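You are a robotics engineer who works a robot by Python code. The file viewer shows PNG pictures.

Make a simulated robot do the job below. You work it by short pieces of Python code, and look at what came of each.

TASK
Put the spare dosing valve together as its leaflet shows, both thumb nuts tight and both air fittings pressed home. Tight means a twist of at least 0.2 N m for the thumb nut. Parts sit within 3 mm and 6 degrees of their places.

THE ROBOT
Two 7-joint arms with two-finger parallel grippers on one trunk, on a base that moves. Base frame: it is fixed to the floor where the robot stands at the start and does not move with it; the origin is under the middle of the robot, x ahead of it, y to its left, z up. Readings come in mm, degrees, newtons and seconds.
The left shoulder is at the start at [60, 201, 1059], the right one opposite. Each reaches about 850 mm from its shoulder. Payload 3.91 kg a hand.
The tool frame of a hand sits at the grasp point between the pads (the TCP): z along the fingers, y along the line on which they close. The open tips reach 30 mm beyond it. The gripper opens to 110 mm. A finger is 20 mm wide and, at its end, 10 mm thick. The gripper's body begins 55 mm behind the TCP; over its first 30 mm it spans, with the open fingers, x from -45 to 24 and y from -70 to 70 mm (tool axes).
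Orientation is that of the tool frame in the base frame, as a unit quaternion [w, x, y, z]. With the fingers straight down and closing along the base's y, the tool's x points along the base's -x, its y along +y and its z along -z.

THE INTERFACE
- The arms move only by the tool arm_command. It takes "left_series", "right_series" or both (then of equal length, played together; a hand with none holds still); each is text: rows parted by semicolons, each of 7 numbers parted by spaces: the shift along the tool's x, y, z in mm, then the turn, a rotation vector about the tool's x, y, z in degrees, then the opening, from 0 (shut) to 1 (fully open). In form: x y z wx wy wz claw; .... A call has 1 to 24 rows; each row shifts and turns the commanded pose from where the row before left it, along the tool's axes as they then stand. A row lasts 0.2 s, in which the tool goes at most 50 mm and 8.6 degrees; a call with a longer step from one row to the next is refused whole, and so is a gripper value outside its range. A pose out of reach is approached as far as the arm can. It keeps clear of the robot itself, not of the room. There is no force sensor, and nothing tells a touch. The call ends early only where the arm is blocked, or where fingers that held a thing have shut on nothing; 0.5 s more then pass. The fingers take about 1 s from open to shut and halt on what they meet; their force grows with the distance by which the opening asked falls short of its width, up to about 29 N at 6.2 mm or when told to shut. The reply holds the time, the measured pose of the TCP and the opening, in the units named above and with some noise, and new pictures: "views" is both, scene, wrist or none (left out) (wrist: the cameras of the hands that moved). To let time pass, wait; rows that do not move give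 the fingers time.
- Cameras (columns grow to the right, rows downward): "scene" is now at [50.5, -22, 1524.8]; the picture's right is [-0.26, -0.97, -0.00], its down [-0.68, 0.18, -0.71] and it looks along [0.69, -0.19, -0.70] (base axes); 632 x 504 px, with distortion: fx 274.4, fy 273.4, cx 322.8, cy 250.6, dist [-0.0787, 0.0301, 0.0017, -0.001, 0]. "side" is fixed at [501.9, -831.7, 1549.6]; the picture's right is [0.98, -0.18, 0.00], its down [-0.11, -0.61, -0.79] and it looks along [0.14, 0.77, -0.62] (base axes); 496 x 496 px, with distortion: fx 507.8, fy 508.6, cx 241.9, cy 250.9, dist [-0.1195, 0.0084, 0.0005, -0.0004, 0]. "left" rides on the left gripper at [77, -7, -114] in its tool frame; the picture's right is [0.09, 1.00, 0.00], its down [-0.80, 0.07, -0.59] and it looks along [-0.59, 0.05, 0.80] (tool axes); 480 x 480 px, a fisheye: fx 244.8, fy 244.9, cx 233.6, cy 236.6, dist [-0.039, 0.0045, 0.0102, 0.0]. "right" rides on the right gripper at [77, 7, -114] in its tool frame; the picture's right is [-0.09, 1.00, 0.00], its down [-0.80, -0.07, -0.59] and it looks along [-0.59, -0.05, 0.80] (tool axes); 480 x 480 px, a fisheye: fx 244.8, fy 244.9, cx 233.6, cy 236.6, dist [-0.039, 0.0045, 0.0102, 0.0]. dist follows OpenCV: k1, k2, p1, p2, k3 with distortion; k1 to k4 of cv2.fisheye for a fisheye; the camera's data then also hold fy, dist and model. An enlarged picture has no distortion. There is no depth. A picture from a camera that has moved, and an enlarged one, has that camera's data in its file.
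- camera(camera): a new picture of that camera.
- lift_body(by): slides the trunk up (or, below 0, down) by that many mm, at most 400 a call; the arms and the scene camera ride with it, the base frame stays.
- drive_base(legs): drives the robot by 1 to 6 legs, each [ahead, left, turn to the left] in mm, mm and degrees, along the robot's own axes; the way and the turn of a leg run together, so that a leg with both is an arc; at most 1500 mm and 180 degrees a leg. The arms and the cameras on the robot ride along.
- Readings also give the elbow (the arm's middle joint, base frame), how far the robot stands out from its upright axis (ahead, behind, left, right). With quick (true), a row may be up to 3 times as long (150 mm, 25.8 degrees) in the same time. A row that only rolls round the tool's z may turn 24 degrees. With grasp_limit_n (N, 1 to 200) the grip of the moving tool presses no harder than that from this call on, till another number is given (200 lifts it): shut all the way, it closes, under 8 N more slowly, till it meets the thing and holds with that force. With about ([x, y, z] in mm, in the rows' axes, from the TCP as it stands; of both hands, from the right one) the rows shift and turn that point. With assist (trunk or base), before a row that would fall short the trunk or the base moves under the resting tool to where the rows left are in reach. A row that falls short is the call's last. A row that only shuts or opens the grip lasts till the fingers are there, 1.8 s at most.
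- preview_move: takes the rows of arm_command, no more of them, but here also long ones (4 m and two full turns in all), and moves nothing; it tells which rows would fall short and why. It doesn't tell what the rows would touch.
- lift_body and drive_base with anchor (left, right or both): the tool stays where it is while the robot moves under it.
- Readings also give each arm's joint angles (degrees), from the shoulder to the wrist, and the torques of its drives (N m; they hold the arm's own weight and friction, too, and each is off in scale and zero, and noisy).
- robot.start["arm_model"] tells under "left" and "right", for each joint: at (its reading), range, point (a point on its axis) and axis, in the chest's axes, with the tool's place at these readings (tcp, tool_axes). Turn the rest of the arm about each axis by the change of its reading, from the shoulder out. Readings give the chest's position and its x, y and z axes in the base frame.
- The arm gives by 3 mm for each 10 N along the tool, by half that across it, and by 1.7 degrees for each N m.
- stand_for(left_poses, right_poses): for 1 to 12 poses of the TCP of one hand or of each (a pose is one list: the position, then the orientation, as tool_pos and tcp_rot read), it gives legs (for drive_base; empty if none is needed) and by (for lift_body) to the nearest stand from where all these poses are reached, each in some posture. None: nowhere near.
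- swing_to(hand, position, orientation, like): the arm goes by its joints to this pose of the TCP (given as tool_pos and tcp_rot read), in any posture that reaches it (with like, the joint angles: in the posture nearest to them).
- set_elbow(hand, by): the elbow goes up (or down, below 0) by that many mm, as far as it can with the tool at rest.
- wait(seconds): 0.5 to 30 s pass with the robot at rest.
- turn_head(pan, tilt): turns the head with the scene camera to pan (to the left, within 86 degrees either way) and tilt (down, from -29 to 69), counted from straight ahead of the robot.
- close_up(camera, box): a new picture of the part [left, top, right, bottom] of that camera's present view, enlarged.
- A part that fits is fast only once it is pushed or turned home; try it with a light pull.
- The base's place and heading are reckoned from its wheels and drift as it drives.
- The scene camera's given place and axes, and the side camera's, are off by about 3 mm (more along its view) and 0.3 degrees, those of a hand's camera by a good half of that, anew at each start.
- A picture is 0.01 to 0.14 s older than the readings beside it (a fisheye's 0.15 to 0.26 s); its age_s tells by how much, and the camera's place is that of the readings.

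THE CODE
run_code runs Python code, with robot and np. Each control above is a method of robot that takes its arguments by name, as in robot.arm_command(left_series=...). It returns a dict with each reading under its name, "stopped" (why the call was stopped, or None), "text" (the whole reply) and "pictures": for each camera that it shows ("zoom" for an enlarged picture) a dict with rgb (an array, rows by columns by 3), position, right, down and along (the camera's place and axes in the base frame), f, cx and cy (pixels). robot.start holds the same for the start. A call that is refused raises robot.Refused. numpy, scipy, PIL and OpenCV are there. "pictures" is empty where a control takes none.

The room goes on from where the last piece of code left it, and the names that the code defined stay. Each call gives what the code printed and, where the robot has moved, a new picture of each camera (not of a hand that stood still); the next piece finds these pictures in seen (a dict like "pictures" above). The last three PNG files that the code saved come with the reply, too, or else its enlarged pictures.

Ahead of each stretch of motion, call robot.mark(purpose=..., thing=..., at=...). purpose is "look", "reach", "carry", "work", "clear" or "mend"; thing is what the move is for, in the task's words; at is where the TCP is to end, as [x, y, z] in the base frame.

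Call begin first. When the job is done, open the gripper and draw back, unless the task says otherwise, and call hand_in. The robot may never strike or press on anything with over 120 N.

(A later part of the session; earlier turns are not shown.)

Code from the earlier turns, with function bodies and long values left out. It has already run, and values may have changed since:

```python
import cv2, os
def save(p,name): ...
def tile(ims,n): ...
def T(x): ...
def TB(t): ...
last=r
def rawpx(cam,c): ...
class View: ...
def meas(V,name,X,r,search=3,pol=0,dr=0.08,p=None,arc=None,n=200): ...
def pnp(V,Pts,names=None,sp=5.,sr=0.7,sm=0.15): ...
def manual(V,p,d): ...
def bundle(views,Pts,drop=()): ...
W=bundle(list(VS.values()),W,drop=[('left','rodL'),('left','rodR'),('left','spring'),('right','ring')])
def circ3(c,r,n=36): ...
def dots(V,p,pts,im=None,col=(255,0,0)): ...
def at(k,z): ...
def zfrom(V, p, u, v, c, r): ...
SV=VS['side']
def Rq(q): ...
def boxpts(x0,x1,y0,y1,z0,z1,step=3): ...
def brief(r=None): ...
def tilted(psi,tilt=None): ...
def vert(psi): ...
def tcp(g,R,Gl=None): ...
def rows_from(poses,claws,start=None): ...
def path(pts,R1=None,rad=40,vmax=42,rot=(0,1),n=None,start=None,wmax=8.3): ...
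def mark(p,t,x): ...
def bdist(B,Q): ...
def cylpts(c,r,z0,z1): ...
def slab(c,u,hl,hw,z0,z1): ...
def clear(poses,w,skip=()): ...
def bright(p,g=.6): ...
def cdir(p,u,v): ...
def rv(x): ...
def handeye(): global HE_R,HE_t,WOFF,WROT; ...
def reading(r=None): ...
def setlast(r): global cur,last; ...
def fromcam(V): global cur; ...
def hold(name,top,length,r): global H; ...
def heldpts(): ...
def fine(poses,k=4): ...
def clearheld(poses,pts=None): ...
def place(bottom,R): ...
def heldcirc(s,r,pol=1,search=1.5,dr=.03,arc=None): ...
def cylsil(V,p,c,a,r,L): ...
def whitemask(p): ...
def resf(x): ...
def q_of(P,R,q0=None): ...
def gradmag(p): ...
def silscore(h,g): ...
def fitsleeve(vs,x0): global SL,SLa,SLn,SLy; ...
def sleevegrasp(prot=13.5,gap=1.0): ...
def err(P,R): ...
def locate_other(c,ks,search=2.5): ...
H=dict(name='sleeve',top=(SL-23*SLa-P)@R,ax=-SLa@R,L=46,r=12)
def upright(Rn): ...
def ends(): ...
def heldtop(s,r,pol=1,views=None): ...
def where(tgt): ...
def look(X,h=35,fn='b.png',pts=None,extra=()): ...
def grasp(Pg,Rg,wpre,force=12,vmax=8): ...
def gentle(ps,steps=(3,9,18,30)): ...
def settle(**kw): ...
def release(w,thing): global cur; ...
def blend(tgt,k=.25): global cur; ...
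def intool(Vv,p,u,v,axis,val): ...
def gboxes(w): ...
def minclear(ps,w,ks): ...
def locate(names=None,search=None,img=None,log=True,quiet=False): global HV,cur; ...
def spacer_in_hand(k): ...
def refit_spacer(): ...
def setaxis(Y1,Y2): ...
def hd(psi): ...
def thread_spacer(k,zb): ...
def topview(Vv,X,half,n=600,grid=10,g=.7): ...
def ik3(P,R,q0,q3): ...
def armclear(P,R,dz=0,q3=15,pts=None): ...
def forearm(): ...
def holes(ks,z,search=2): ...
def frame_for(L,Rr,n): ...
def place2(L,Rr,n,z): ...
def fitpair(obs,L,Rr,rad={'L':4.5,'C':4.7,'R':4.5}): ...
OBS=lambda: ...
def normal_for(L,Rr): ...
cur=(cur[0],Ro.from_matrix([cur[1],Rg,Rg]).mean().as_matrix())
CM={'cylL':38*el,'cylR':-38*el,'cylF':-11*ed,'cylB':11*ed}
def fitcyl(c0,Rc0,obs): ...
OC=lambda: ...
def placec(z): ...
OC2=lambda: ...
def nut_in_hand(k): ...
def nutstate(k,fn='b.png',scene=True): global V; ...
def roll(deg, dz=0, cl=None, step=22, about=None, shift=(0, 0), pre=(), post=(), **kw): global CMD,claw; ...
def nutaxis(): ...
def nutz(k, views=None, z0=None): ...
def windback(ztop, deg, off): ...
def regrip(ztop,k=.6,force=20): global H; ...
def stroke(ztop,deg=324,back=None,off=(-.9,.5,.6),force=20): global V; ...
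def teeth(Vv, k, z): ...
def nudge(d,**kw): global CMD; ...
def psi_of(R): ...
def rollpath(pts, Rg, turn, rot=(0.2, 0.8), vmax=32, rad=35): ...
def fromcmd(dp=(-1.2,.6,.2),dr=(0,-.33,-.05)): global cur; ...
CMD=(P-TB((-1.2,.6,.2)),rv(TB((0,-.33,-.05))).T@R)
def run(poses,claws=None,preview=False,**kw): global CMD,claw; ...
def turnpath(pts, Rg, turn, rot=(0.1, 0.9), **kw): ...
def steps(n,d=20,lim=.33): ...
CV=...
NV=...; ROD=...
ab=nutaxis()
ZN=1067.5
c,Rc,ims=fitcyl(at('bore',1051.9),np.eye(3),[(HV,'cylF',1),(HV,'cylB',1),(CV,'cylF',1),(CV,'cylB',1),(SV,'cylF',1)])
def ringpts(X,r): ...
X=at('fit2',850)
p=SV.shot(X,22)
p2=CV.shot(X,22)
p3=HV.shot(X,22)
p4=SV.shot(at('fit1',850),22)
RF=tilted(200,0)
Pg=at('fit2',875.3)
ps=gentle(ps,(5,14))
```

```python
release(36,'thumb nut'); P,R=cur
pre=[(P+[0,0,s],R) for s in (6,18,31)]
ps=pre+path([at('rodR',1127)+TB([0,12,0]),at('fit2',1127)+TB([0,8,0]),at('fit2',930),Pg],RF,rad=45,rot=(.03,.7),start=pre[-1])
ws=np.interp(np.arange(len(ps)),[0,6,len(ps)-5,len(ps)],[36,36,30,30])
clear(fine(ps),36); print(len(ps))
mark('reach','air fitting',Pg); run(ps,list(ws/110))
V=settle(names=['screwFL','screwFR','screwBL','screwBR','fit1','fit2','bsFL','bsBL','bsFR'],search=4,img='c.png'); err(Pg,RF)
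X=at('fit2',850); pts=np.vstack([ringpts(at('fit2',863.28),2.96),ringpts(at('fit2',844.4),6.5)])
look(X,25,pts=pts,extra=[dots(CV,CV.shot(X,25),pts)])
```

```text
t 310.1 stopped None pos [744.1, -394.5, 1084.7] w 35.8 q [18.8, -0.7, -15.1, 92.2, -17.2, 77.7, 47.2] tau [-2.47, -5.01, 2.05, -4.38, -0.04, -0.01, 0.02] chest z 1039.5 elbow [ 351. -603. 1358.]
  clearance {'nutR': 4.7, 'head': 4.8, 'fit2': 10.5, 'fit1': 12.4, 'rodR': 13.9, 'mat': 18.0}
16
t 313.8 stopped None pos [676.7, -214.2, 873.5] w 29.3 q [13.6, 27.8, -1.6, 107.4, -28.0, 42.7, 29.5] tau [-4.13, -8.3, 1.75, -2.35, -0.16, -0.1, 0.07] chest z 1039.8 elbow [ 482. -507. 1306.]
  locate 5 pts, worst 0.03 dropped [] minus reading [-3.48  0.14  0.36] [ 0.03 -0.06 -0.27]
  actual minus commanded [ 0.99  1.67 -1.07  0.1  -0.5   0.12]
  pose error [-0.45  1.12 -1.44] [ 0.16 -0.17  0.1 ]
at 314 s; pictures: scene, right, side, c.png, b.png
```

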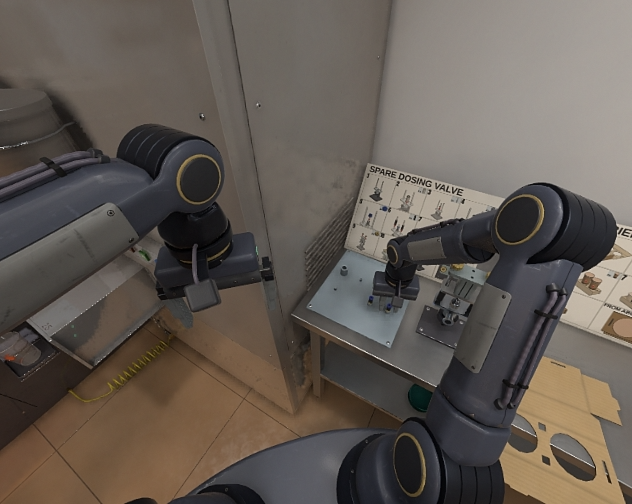

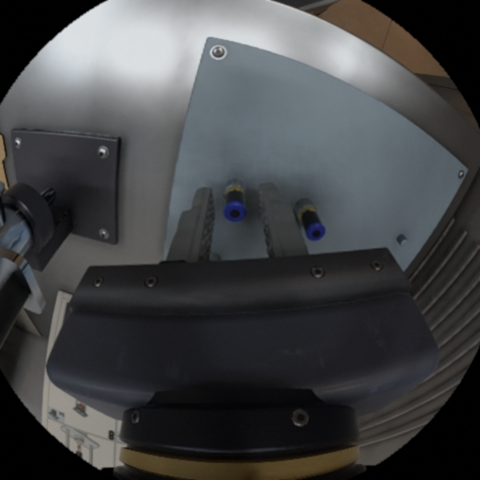

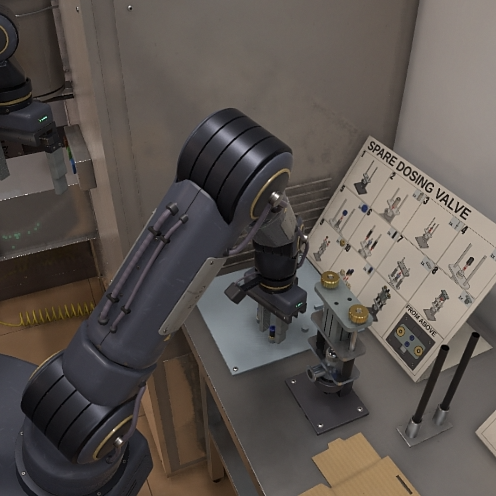

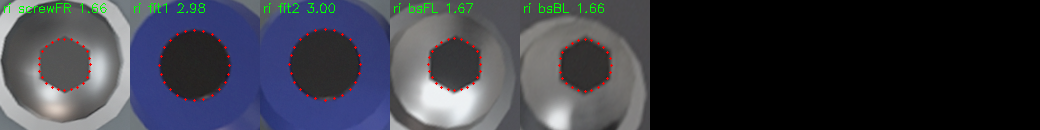

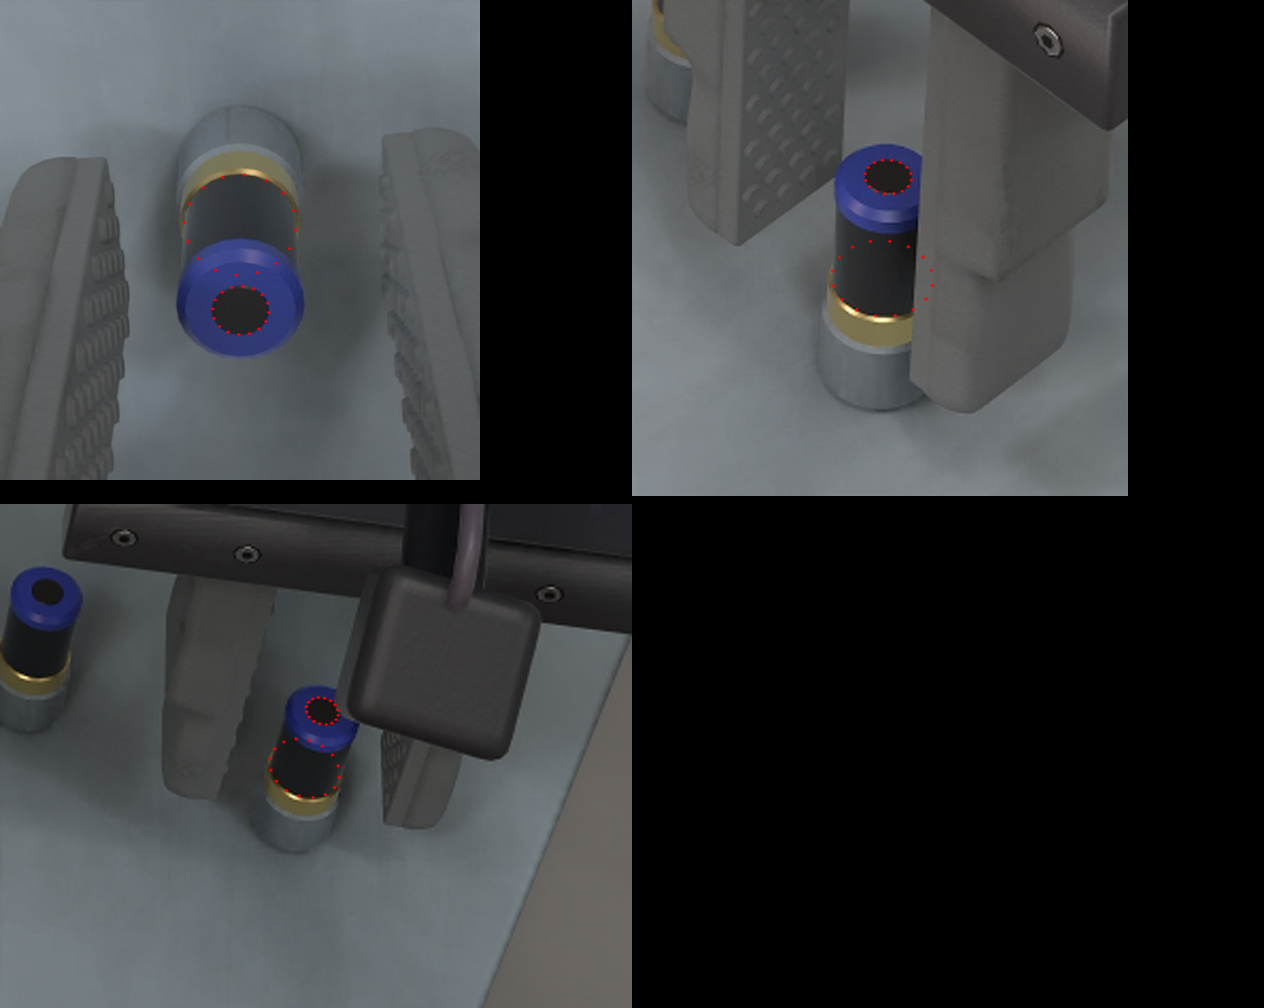

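```python
blend(Pg,.25); grasp(Pg,RF,24,force=200)
MV=['screwFL','screwFR','screwBL','screwBR','fit1','bsFL','bsBL','bsFR']
V=settle(names=MV,search=3); err(Pg,RF)
hold('fit2',W['fit2'],24,6.5); print(H)
d,ims=heldtop(0,2.96,1,(HV,CV))
X=at('fit2',850); look(X,25,pts=pts,extra=[dots(CV,CV.shot(X,25),pts),tile(ims,2)])
```

```text
clearance {'fit2': 3.8, 'fit1': 16.8, 'mat': 16.9, 'flange': 36.6, 'plate2': 38.8, 'head': 41.7}
t 314.9 stopped None pos [677.3, -215.8, 875.3] w 12.2 q [13.8, 27.7, -1.5, 107.0, -27.6, 43.6, 29.0] tau [-4.26, -8.2, 2.07, -2.68, -0.03, -0.05, 0.03] chest z 1039.8 elbow [ 482. -507. 1308.]
  locate 4 pts, worst 0.02 dropped [] minus reading [-4.1   0.64  1.13] [ 0.04 -0.01 -0.28]
  actual minus commanded [ 0.64  1.04  0.07  0.01 -0.18  0.22]
  pose error [-0.44 -0.35  1.13] [-0.1   0.32  0.1 ]
{'name': 'fit2', 'top': array([-0.61,  0.17, 13.15]), 'ax': array([ 0.01,  0.  , -1.  ]), 'L': 24, 'r': 6.5}
  held circle: stereo minus model [ 0.02 -0.22  0.14] [0.14, 0.14]
at 315 s; pictures: scene, right, side, b.png
```

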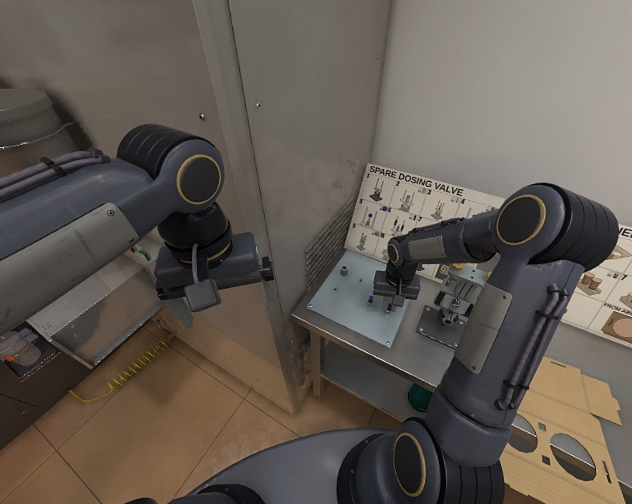

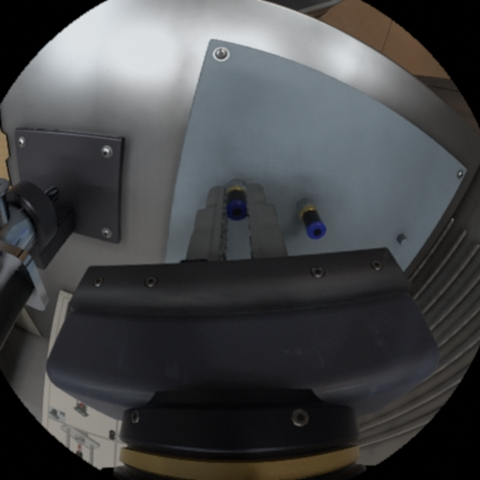

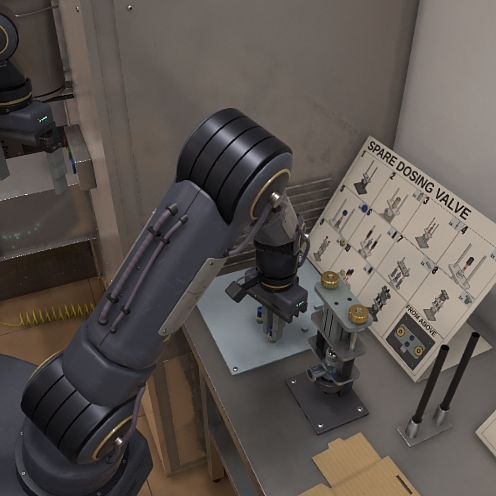

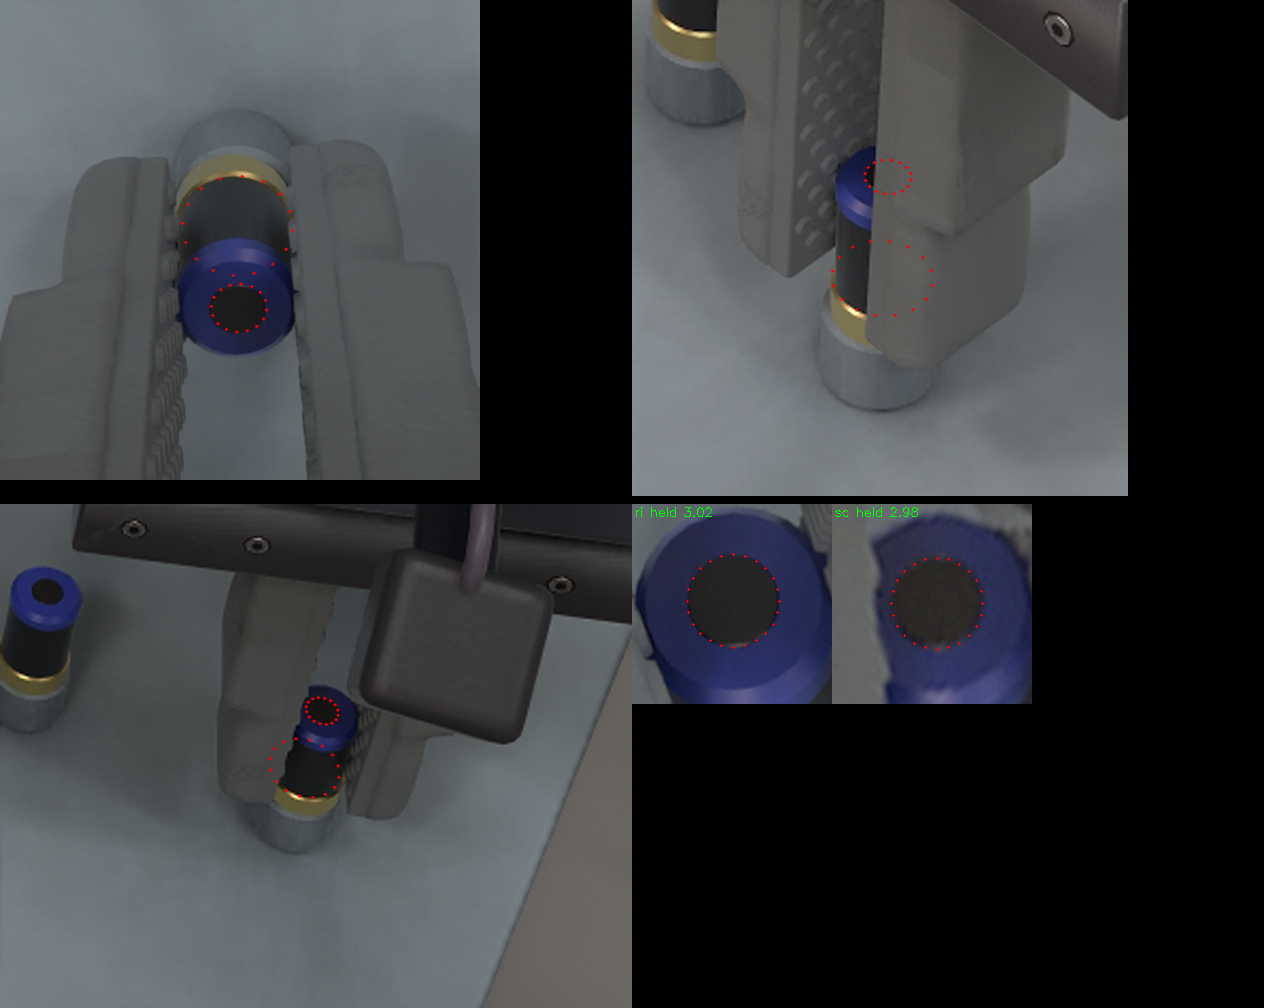

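```python
H['L']=36; H['top']=H['top']+TB([0,-.2,0])@cur[1]
Ru=upright(RF); Pp=place(W['portB']+[0,0,3.5],Ru)
P,R=cur
ps=path([at(P,980),at(P,1142),at(Pp,1142),Pp],Ru,rad=45,rot=(.1,.7))
ps=gentle(ps,(3,9,18,30))
clear(fine(ps),12.2); clearheld(ps); print(len(ps),[np.round(T(p-at('bore',0))).tolist() for p,_ in ps[-8:]])
mark('carry','air fitting',Pp); run(ps,0.0)
PV=['screwFL','screwFR','screwBL','screwBR','fit1','bsFL','bsBL','bsFR','bsBR','portF','rodR','rodL']
V=settle(names=PV,search=3,img='c.png'); where(W['portB'])
X=W['portB']+[0,0,12]; look(X,25,extra=[dots(CV,CV.shot(X,25),ends())])
```

```text
clearance {'nutR': 9.5, 'nutL': 12.2, 'rodR': 17.3, 'mat': 19.9, 'rodL': 20.7, 'head': 22.2}
  load clearance {'head': 3.1, 'nutL': 17.2, 'nutR': 19.6, 'rodL': 22.7, 'rodR': 28.8}
16 [[-30.0, 150.0, 1073.0], [-30.0, 148.0, 1112.0], [-24.0, 125.0, 1139.0], [-13.0, 87.0, 1142.0], [-3.0, 50.0, 1142.0], [7.0, 13.0, 1138.0], [11.0, -1.0, 1118.0], [11.0, -1.0, 1104.0]]
t 319.0 stopped None pos [746.8, -357.1, 1102.8] w 12.2 q [19.7, 2.1, -7.8, 87.3, -17.7, 81.8, -2.1] tau [-2.83, -6.18, 1.99, -4.35, -0.13, -0.06, 0.08] chest z 1039.8 elbow [ 369. -594. 1354.]
  locate 9 pts, worst 0.17 dropped ['bsBL', 'bsBR'] minus reading [-4.13  0.25  1.59] [ 0.06 -0.04 -0.27]
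  actual minus commanded [-0.44 -1.24  0.59  0.02 -0.21  0.32]
  bottom minus target [-0.91 -2.39  3.91] lean deg [-0.03 -0.02]
at 320 s; pictures: scene, right, side, c.png, b.png
```

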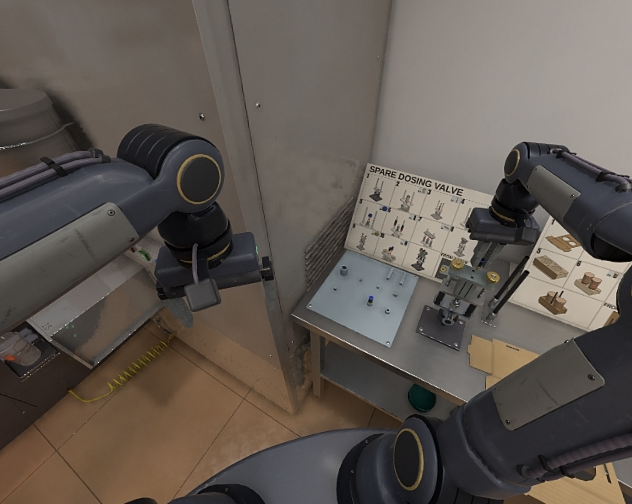

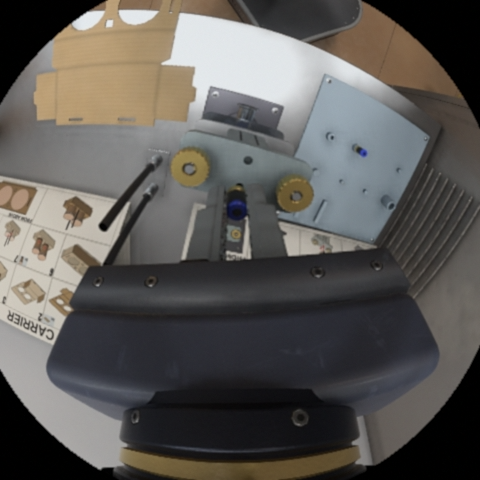

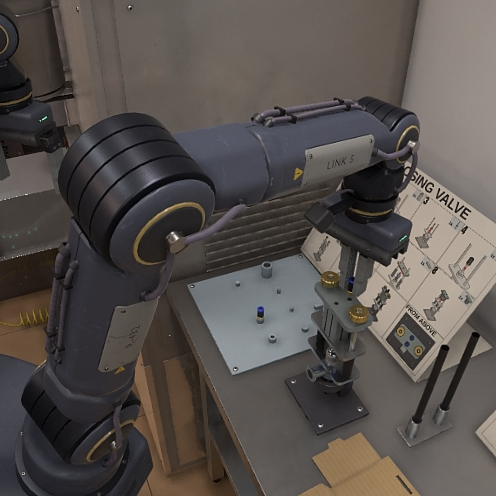

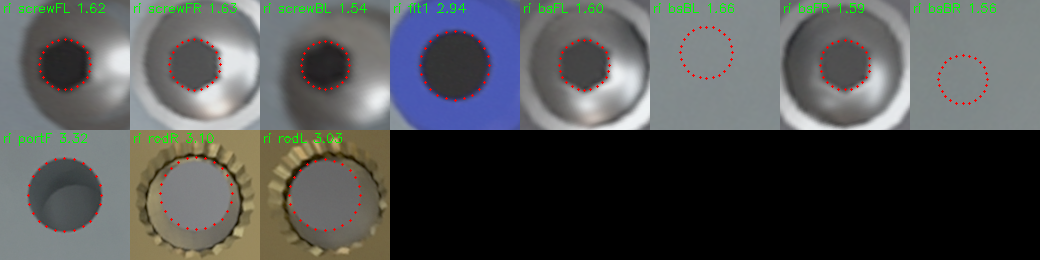

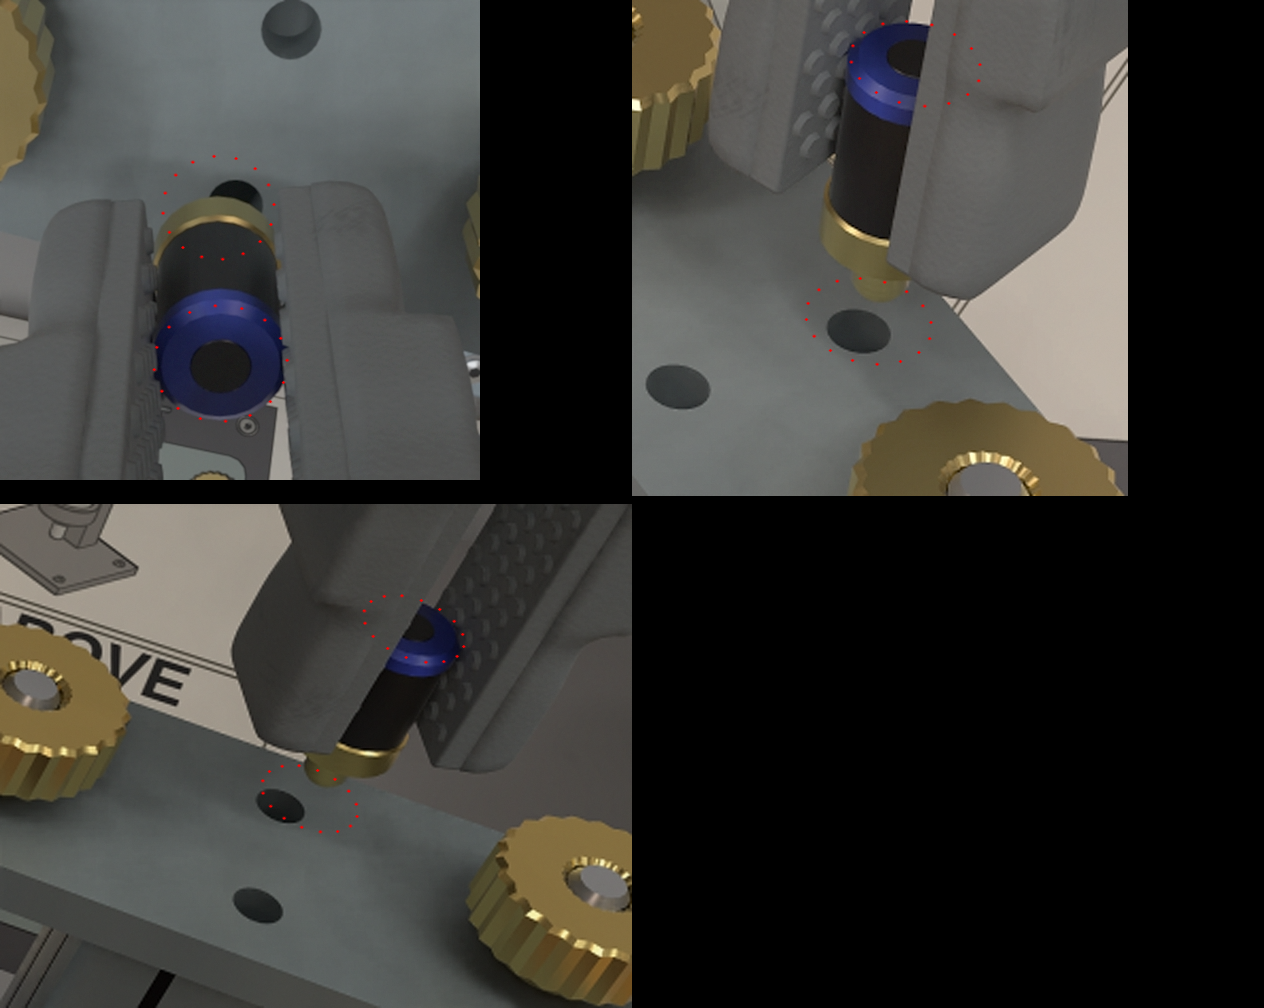

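```python
PV=['screwFL','screwFR','screwBL','fit1','bsFL','bsFR','portF']
V=locate(names=PV,search=2); where(W['portB'])
def hr(s,r,n=24):
    P,R=cur; a=np.linspace(0,2*np.pi,n,endpoint=False); return P+R@(H['top']-H['ax']*s)+r*np.stack([np.cos(a),np.sin(a),0*a],1)
def stemview(prof,half=9,dz=0,fn='b.png'):
    P,R=cur; X=P+R@(H['top']-H['ax']*(28-dz)); pts=np.vstack([hr(*a) for a in prof]); out=[]
    for Vv in (SV,CV):
        p=Vv.shot(X,half); out+=[bright(p,.6),dots(Vv,p,pts,im=bright(p,.6))]
    save(tile(out,2),fn)
heldcirc(0,2.98)
stemview([(24,6.5),(29.5,3),(31,2)])
```

```text
locate 7 pts, worst 0.03 dropped [] minus reading [-4.13  0.25  1.61] [ 0.06 -0.04 -0.27]
  bottom minus target [-0.9  -2.39  3.93] lean deg [-0.03 -0.01]
  held circle at 0 shift [0.21 0.12 0.  ] r 3.03
at 320 s; pictures: b.png
```

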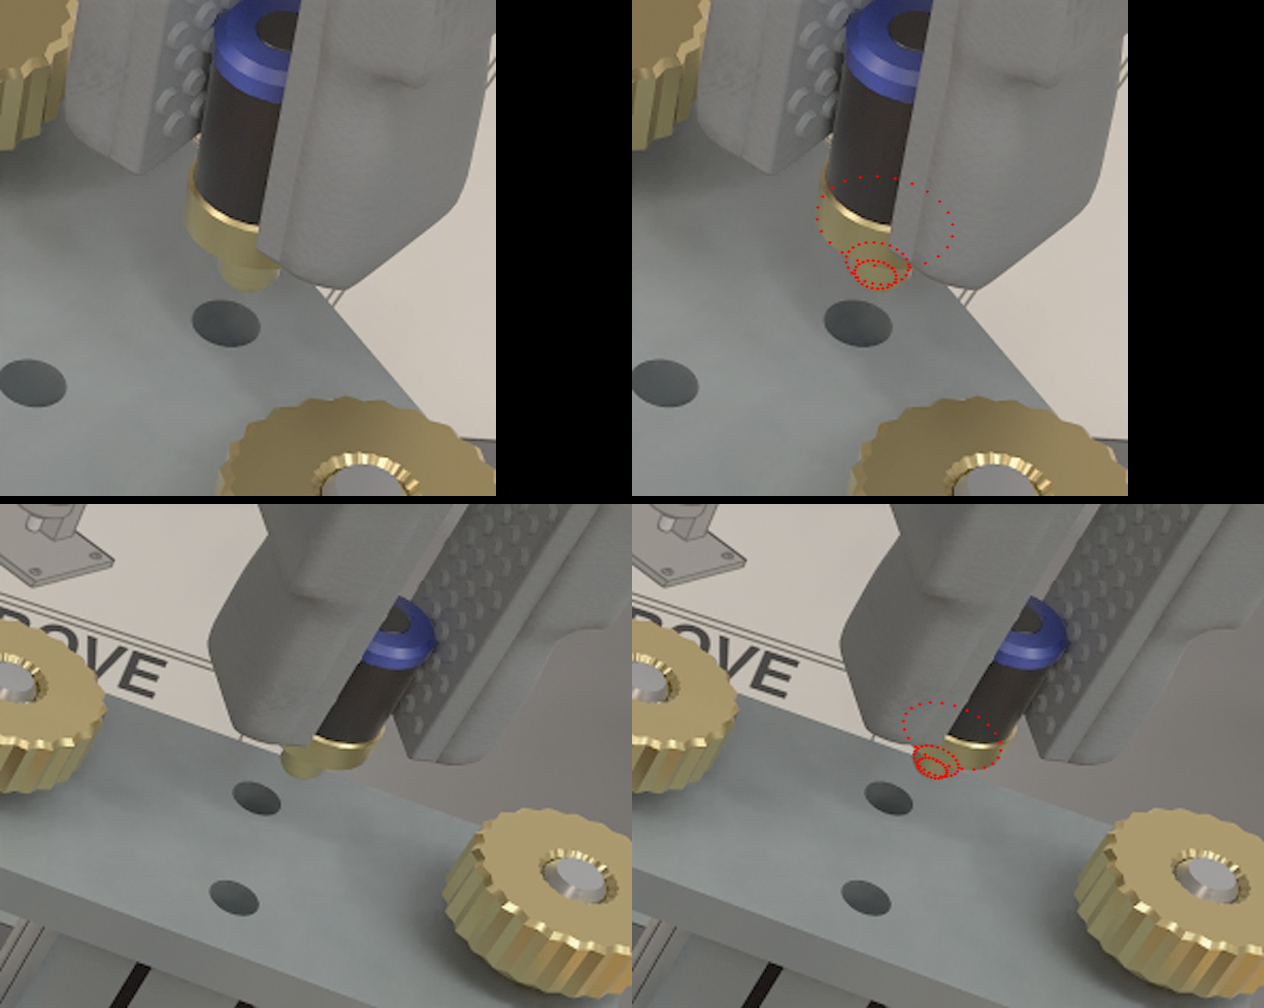

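```python
H['L']=31; H['top']=H['top']+TB([.2,.05,0])@cur[1]
def stemview(prof,port,dz=0,fn='b.png',k=3):
    P,R=cur; X=P+R@(H['top']-H['ax']*(28-dz)); pts=np.vstack([hr(*a) for a in prof]); out=[]
    for Vv in (SV,CV,HV):
        p=Vv.shot(X,20); u,v=Vv.px(p,X[None])[0]; h=80; u0,v0=int(u)-h,int(v)-h
        im=cv2.resize(bright(p,.6)[v0:v0+2*h,u0:u0+2*h],None,fx=k,fy=k,interpolation=cv2.INTER_CUBIC); i2=im.copy()
        for Q,col in ((pts,(255,0,0)),(ringpts(port,3.3),(0,255,0))):
            for a,b in Vv.px(p,Q): cv2.circle(i2,(int(round((a-u0+.5)*k-.5)),int(round((b-v0+.5)*k-.5))),1,col,-1)
        out.append(np.vstack([im,i2]))
    save(np.hstack(out),fn)
PROF=[(19,6.5),(24,6.5),(29.5,3),(31,2)]
Pp=place(W['portB']+[0,0,2.2],cur[1]); blend(Pp,.2)
mark('carry','air fitting',Pp); run(path([Pp],n=2),0.0)
V=settle(names=PV,search=3); where(W['portB']); heldcirc(0,2.98); stemview(PROF,W['portB'])
```

```text
t 320.2 stopped None pos [746.3, -352.9, 1096.0] w 12.2 q [19.7, 2.5, -7.8, 88.2, -17.7, 80.5, -1.6] tau [-2.58, -6.02, 1.79, -4.27, -0.08, -0.07, 0.05] chest z 1039.7 elbow [ 370. -593. 1357.]
  locate 6 pts, worst 0.03 dropped ['screwBL'] minus reading [-3.56 -0.56  1.65] [ 0.08 -0.05 -0.29]
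  actual minus commanded [-0.27 -0.17  0.09  0.04 -0.21  0.3 ]
  bottom minus target [0.01 0.61 1.67] lean deg [-0.03 -0.04]
  held circle at 0 shift [0.06 0.08 0.  ] r 3.02
at 321 s; pictures: scene, right, side, b.png
```

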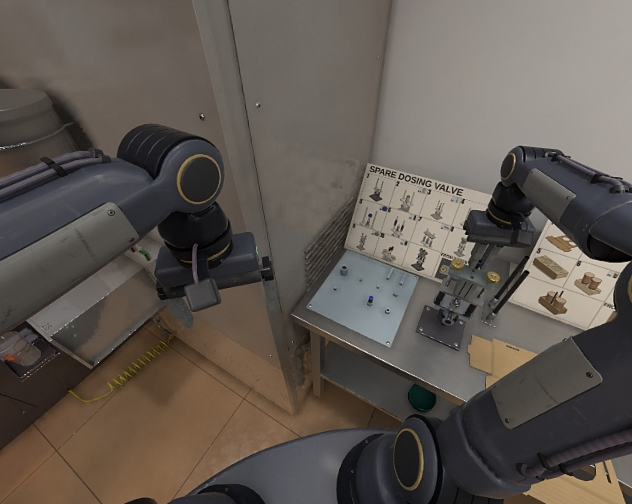

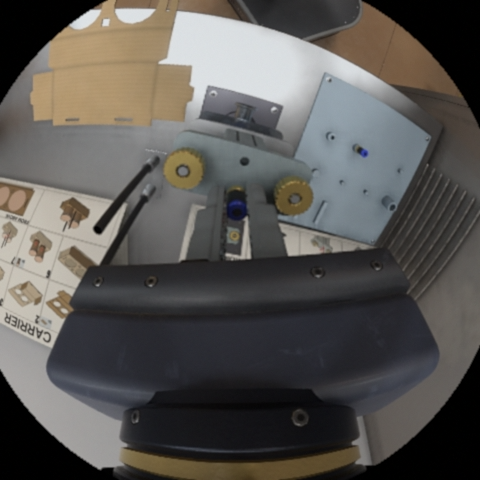

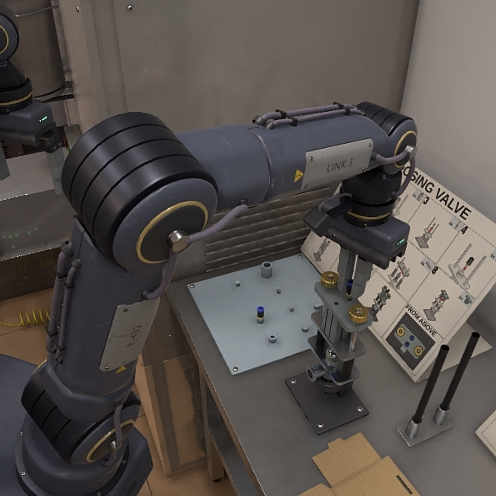

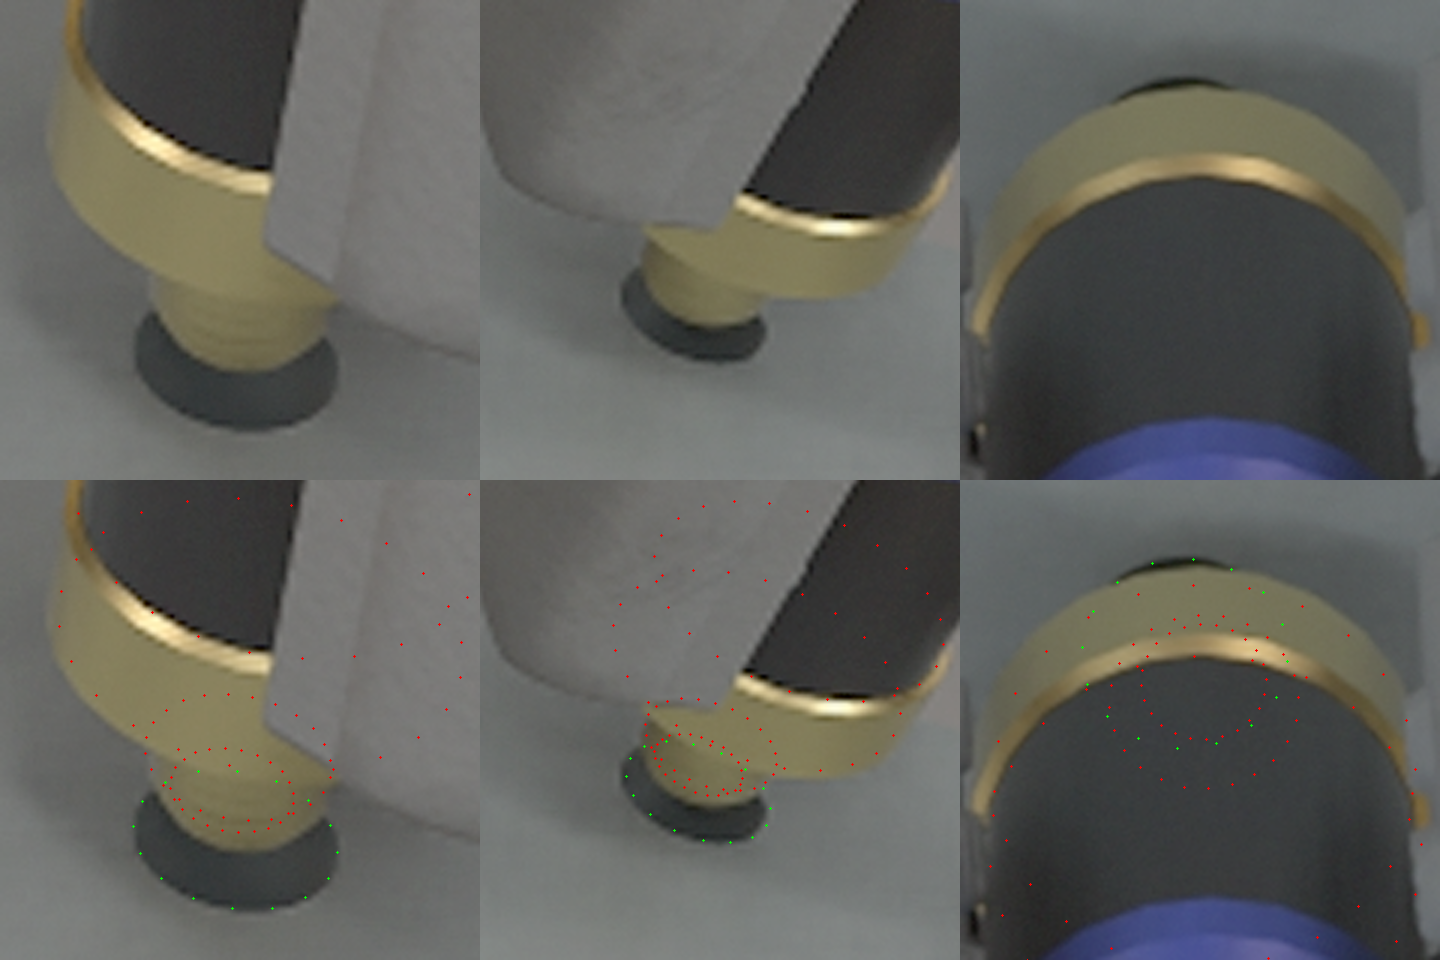

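```python
P,R=cur; S0=P+TB([0,-.5,0]); Zs=P[2]-1.67-7
mark('work','air fitting',at(S0,Zs))
tau0=np.array(last['right_joint torques'])
run([(S0-[0,0,1],R),(S0-[0,0,3.5],R),(S0-[0,0,6.5],R),(at(S0,Zs-.5),R)],0.0)
def fitstate(port,fn='b.png'):
    global V
    V=settle(names=PV,search=3,quiet=True); where(W[port]-[0,0,7])
    P,R=cur; X=P+R@H['top']; out=[]
    for Vv in (HV,):
        Y,rr,sc,im=meas(Vv,'held',X,2.98,search=4,pol=1,dr=.03); Vv.obs.pop('held'); o=Vv.o; d=Y-o
        t=(W[port]-o)[:2]@d[:2]/(d[:2]@d[:2]); print('  cap above head (24 = home)',T(o+t*d-W[port]),'shift in hand',T(Y-X))
    print('  dtau',np.array(last['right_joint torques'])-tau0)
    if fn: stemview(PROF,W[port],dz=4,fn=fn)
fitstate('portB')
```

```text
t 321.7 stopped None pos [746.2, -354.6, 1088.8] w 12.2 q [20.0, 2.7, -8.1, 89.3, -17.6, 79.2, -1.8] tau [-3.0, -5.32, 2.2, -3.42, -0.07, -0.04, 0.06] chest z 1039.8 elbow [ 371. -594. 1355.]
  actual minus commanded [-0.39 -0.16  1.62 -0.01 -0.27  0.29]
  bottom minus target [-0.1   0.08  1.04] lean deg [-0.09  0.02]
  cap above head (24 = home) [-0.05  0.17 24.96] shift in hand [0.05 0.07 0.  ]
  dtau [ 0.04  0.79 -0.06  0.68  0.16  0.05 -0.01]
at 322 s; pictures: scene, right, side, b.png
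```

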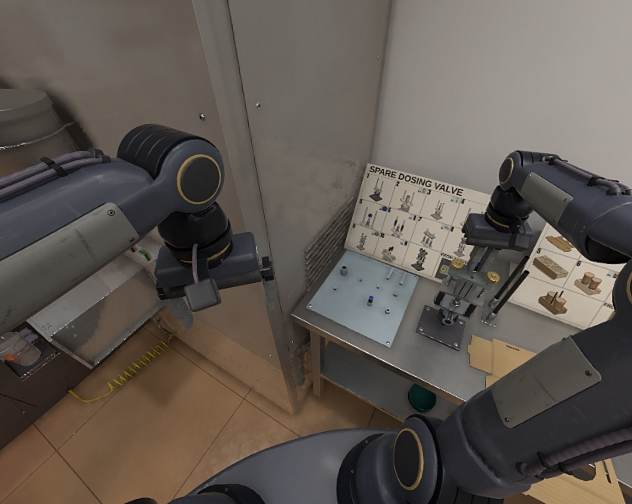

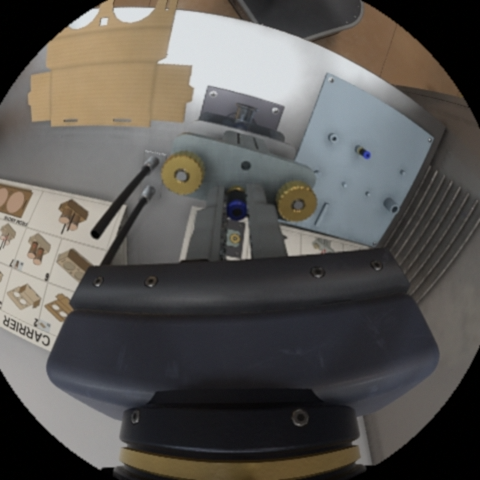

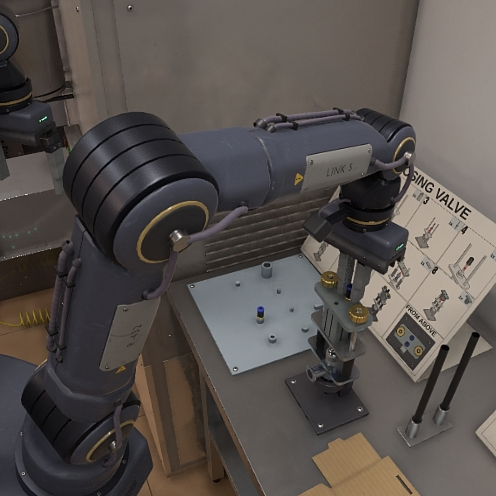

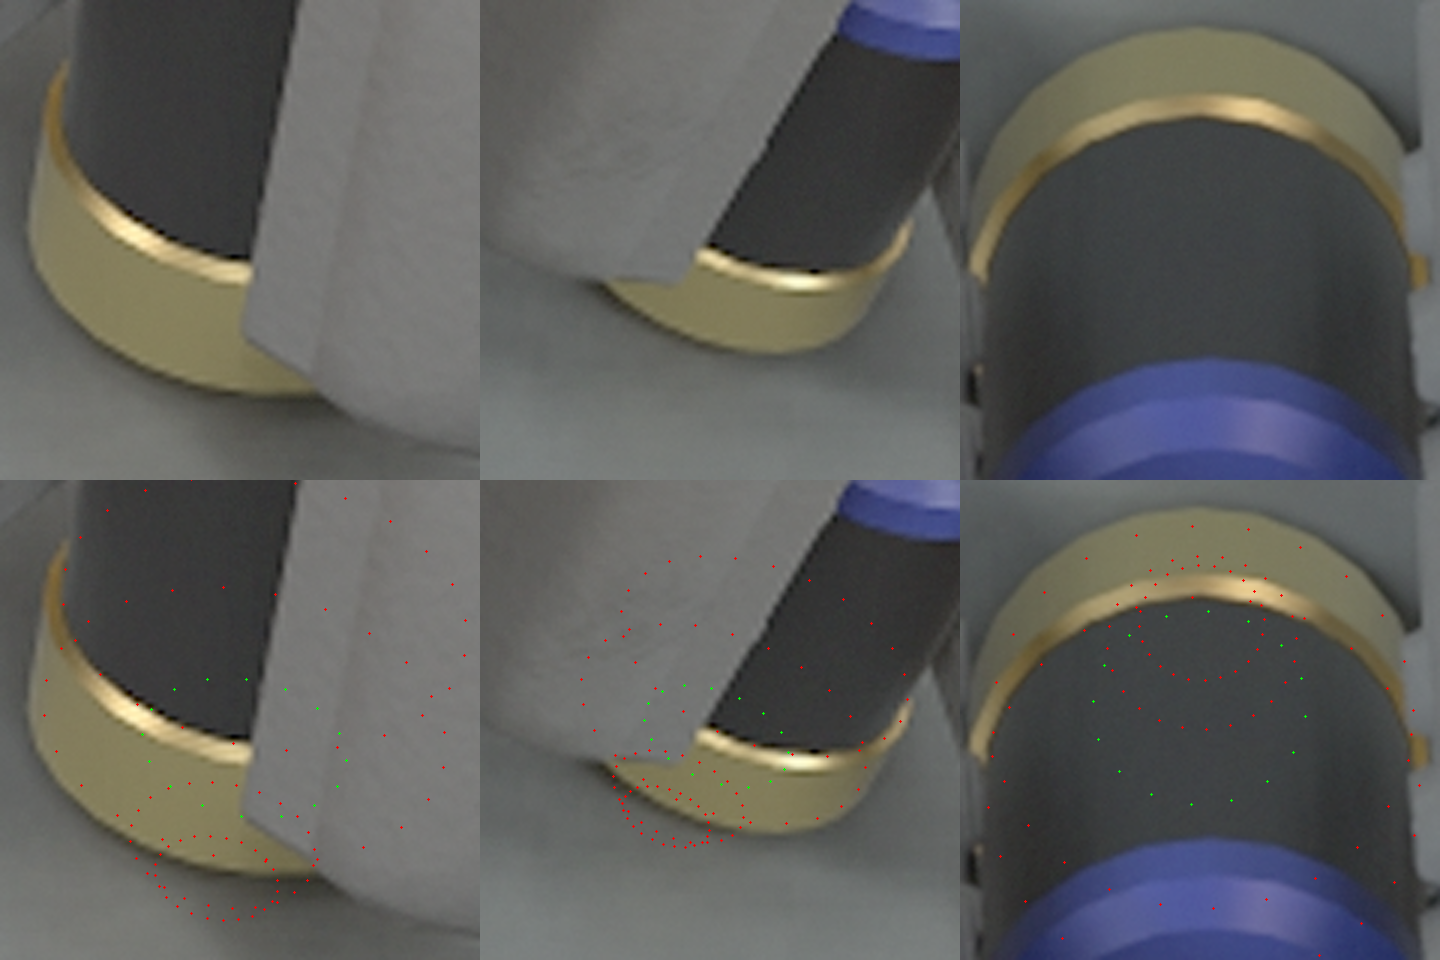

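```python
P,R=cur; mark('work','air fitting',P-[0,0,1])
run([(P-[0,0,3],R),(P-[0,0,5.5],R)],0.0)
fitstate('portB')
```

```text
t 322.9 stopped None pos [748.1, -354.7, 1087.9] w 12.2 q [20.1, 2.8, -8.2, 89.4, -17.5, 78.8, -1.9] tau [-1.64, -2.24, 0.29, -0.89, -0.03, -0.27, 0.05] chest z 1040.1 elbow [ 373. -594. 1356.]
  actual minus commanded [-0.29 -0.25  6.15  0.17 -0.36  0.32]
  bottom minus target [0.04 0.13 0.07] lean deg [-0.18 -0.16]
  cap above head (24 = home) [-0.02  0.08 24.14] shift in hand [0.07 0.06 0.  ]
  dtau [ 1.02  3.56 -1.57  3.28  0.04 -0.12  0.  ]
at 323 s; pictures: scene, side, b.png
```

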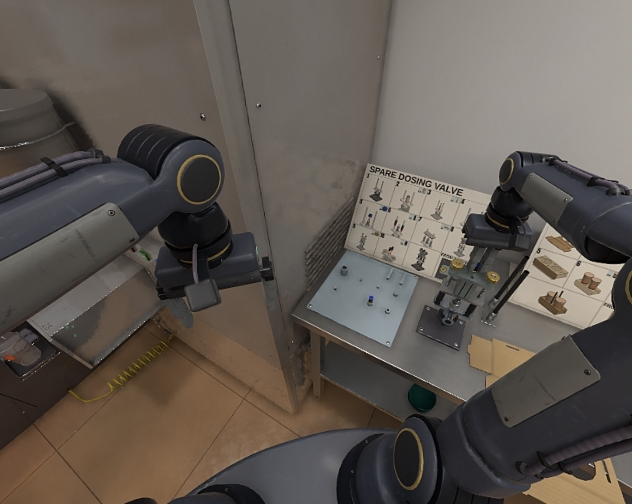

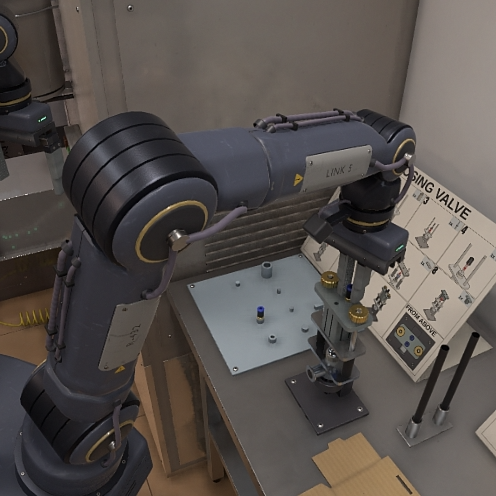

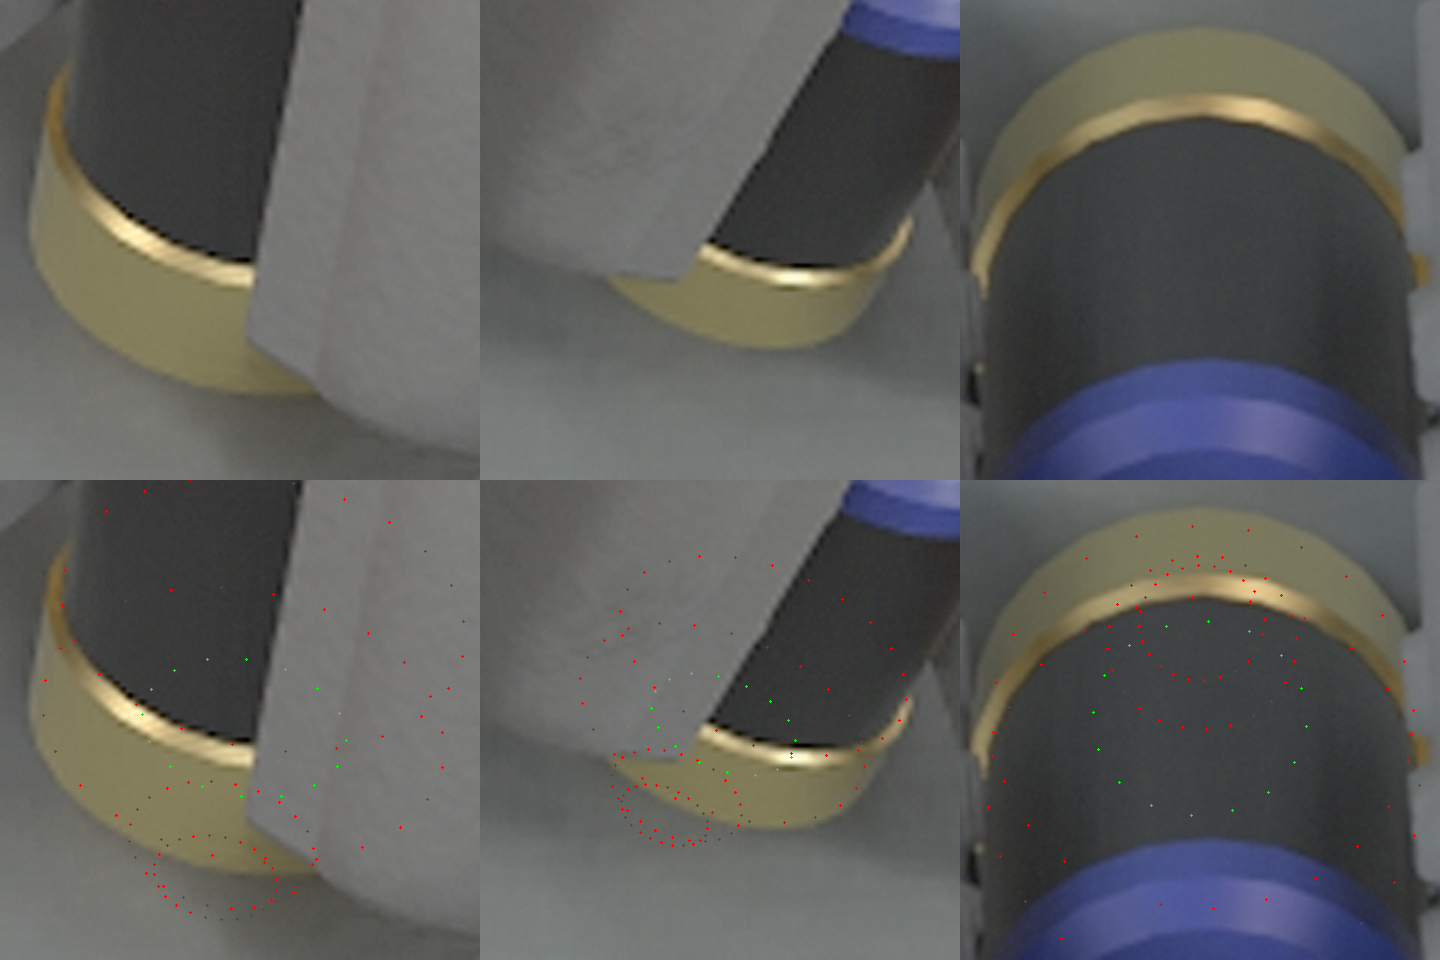

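```python
P,R=cur; run([(P-[0,0,4],R)],0.0)
fitstate('portB',None)
P,R=cur; lag=P[2]-CMD[0][2]; print('lag',lag)
mark('work','air fitting',P)
run([(P+[0,0,lag*.6],R),(P+[0,0,lag],R),(P+[0,0,lag+2.5],R)],0.0)
fitstate('portB')
```

```text
t 323.9 stopped None pos [748.1, -354.8, 1087.8] w 12.2 q [20.1, 2.8, -8.2, 89.5, -17.5, 78.4, -1.9] tau [-1.2, -0.33, -0.59, 1.27, 0.02, 0.0, 0.07] chest z 1040.8 elbow [ 373. -594. 1356.]
  actual minus commanded [-0.33 -0.35 10.12  0.19 -0.64  0.3 ]
  bottom minus target [0.19 0.03 0.04] lean deg [-0.46 -0.18]
  cap above head (24 = home) [ 0.02 -0.05 24.14] shift in hand [0.13 0.04 0.  ]
  dtau [ 1.57  5.84 -2.5   5.37  0.15 -0.07 -0.01]
lag 10.116306320731155
t 325.2 stopped None pos [748.3, -354.7, 1087.9] w 12.2 q [19.9, 2.7, -8.1, 89.4, -17.6, 79.1, -1.7] tau [-3.72, -7.88, 3.6, -6.39, 0.07, 0.01, 0.05] chest z 1040.1 elbow [ 368. -592. 1357.]
  actual minus commanded [-0.22 -0.36 -2.55  0.07 -0.17  0.29]
  bottom minus target [ 0.09 -0.04 -0.02] lean deg [ 0.01 -0.06]
  cap above head (24 = home) [ 0.02 -0.08 24.3 ] shift in hand [0.11 0.04 0.  ]
  dtau [-1.09 -1.91  1.82 -2.45  0.1  -0.31 -0.02]
at 326 s; pictures: scene, side, b.png
```

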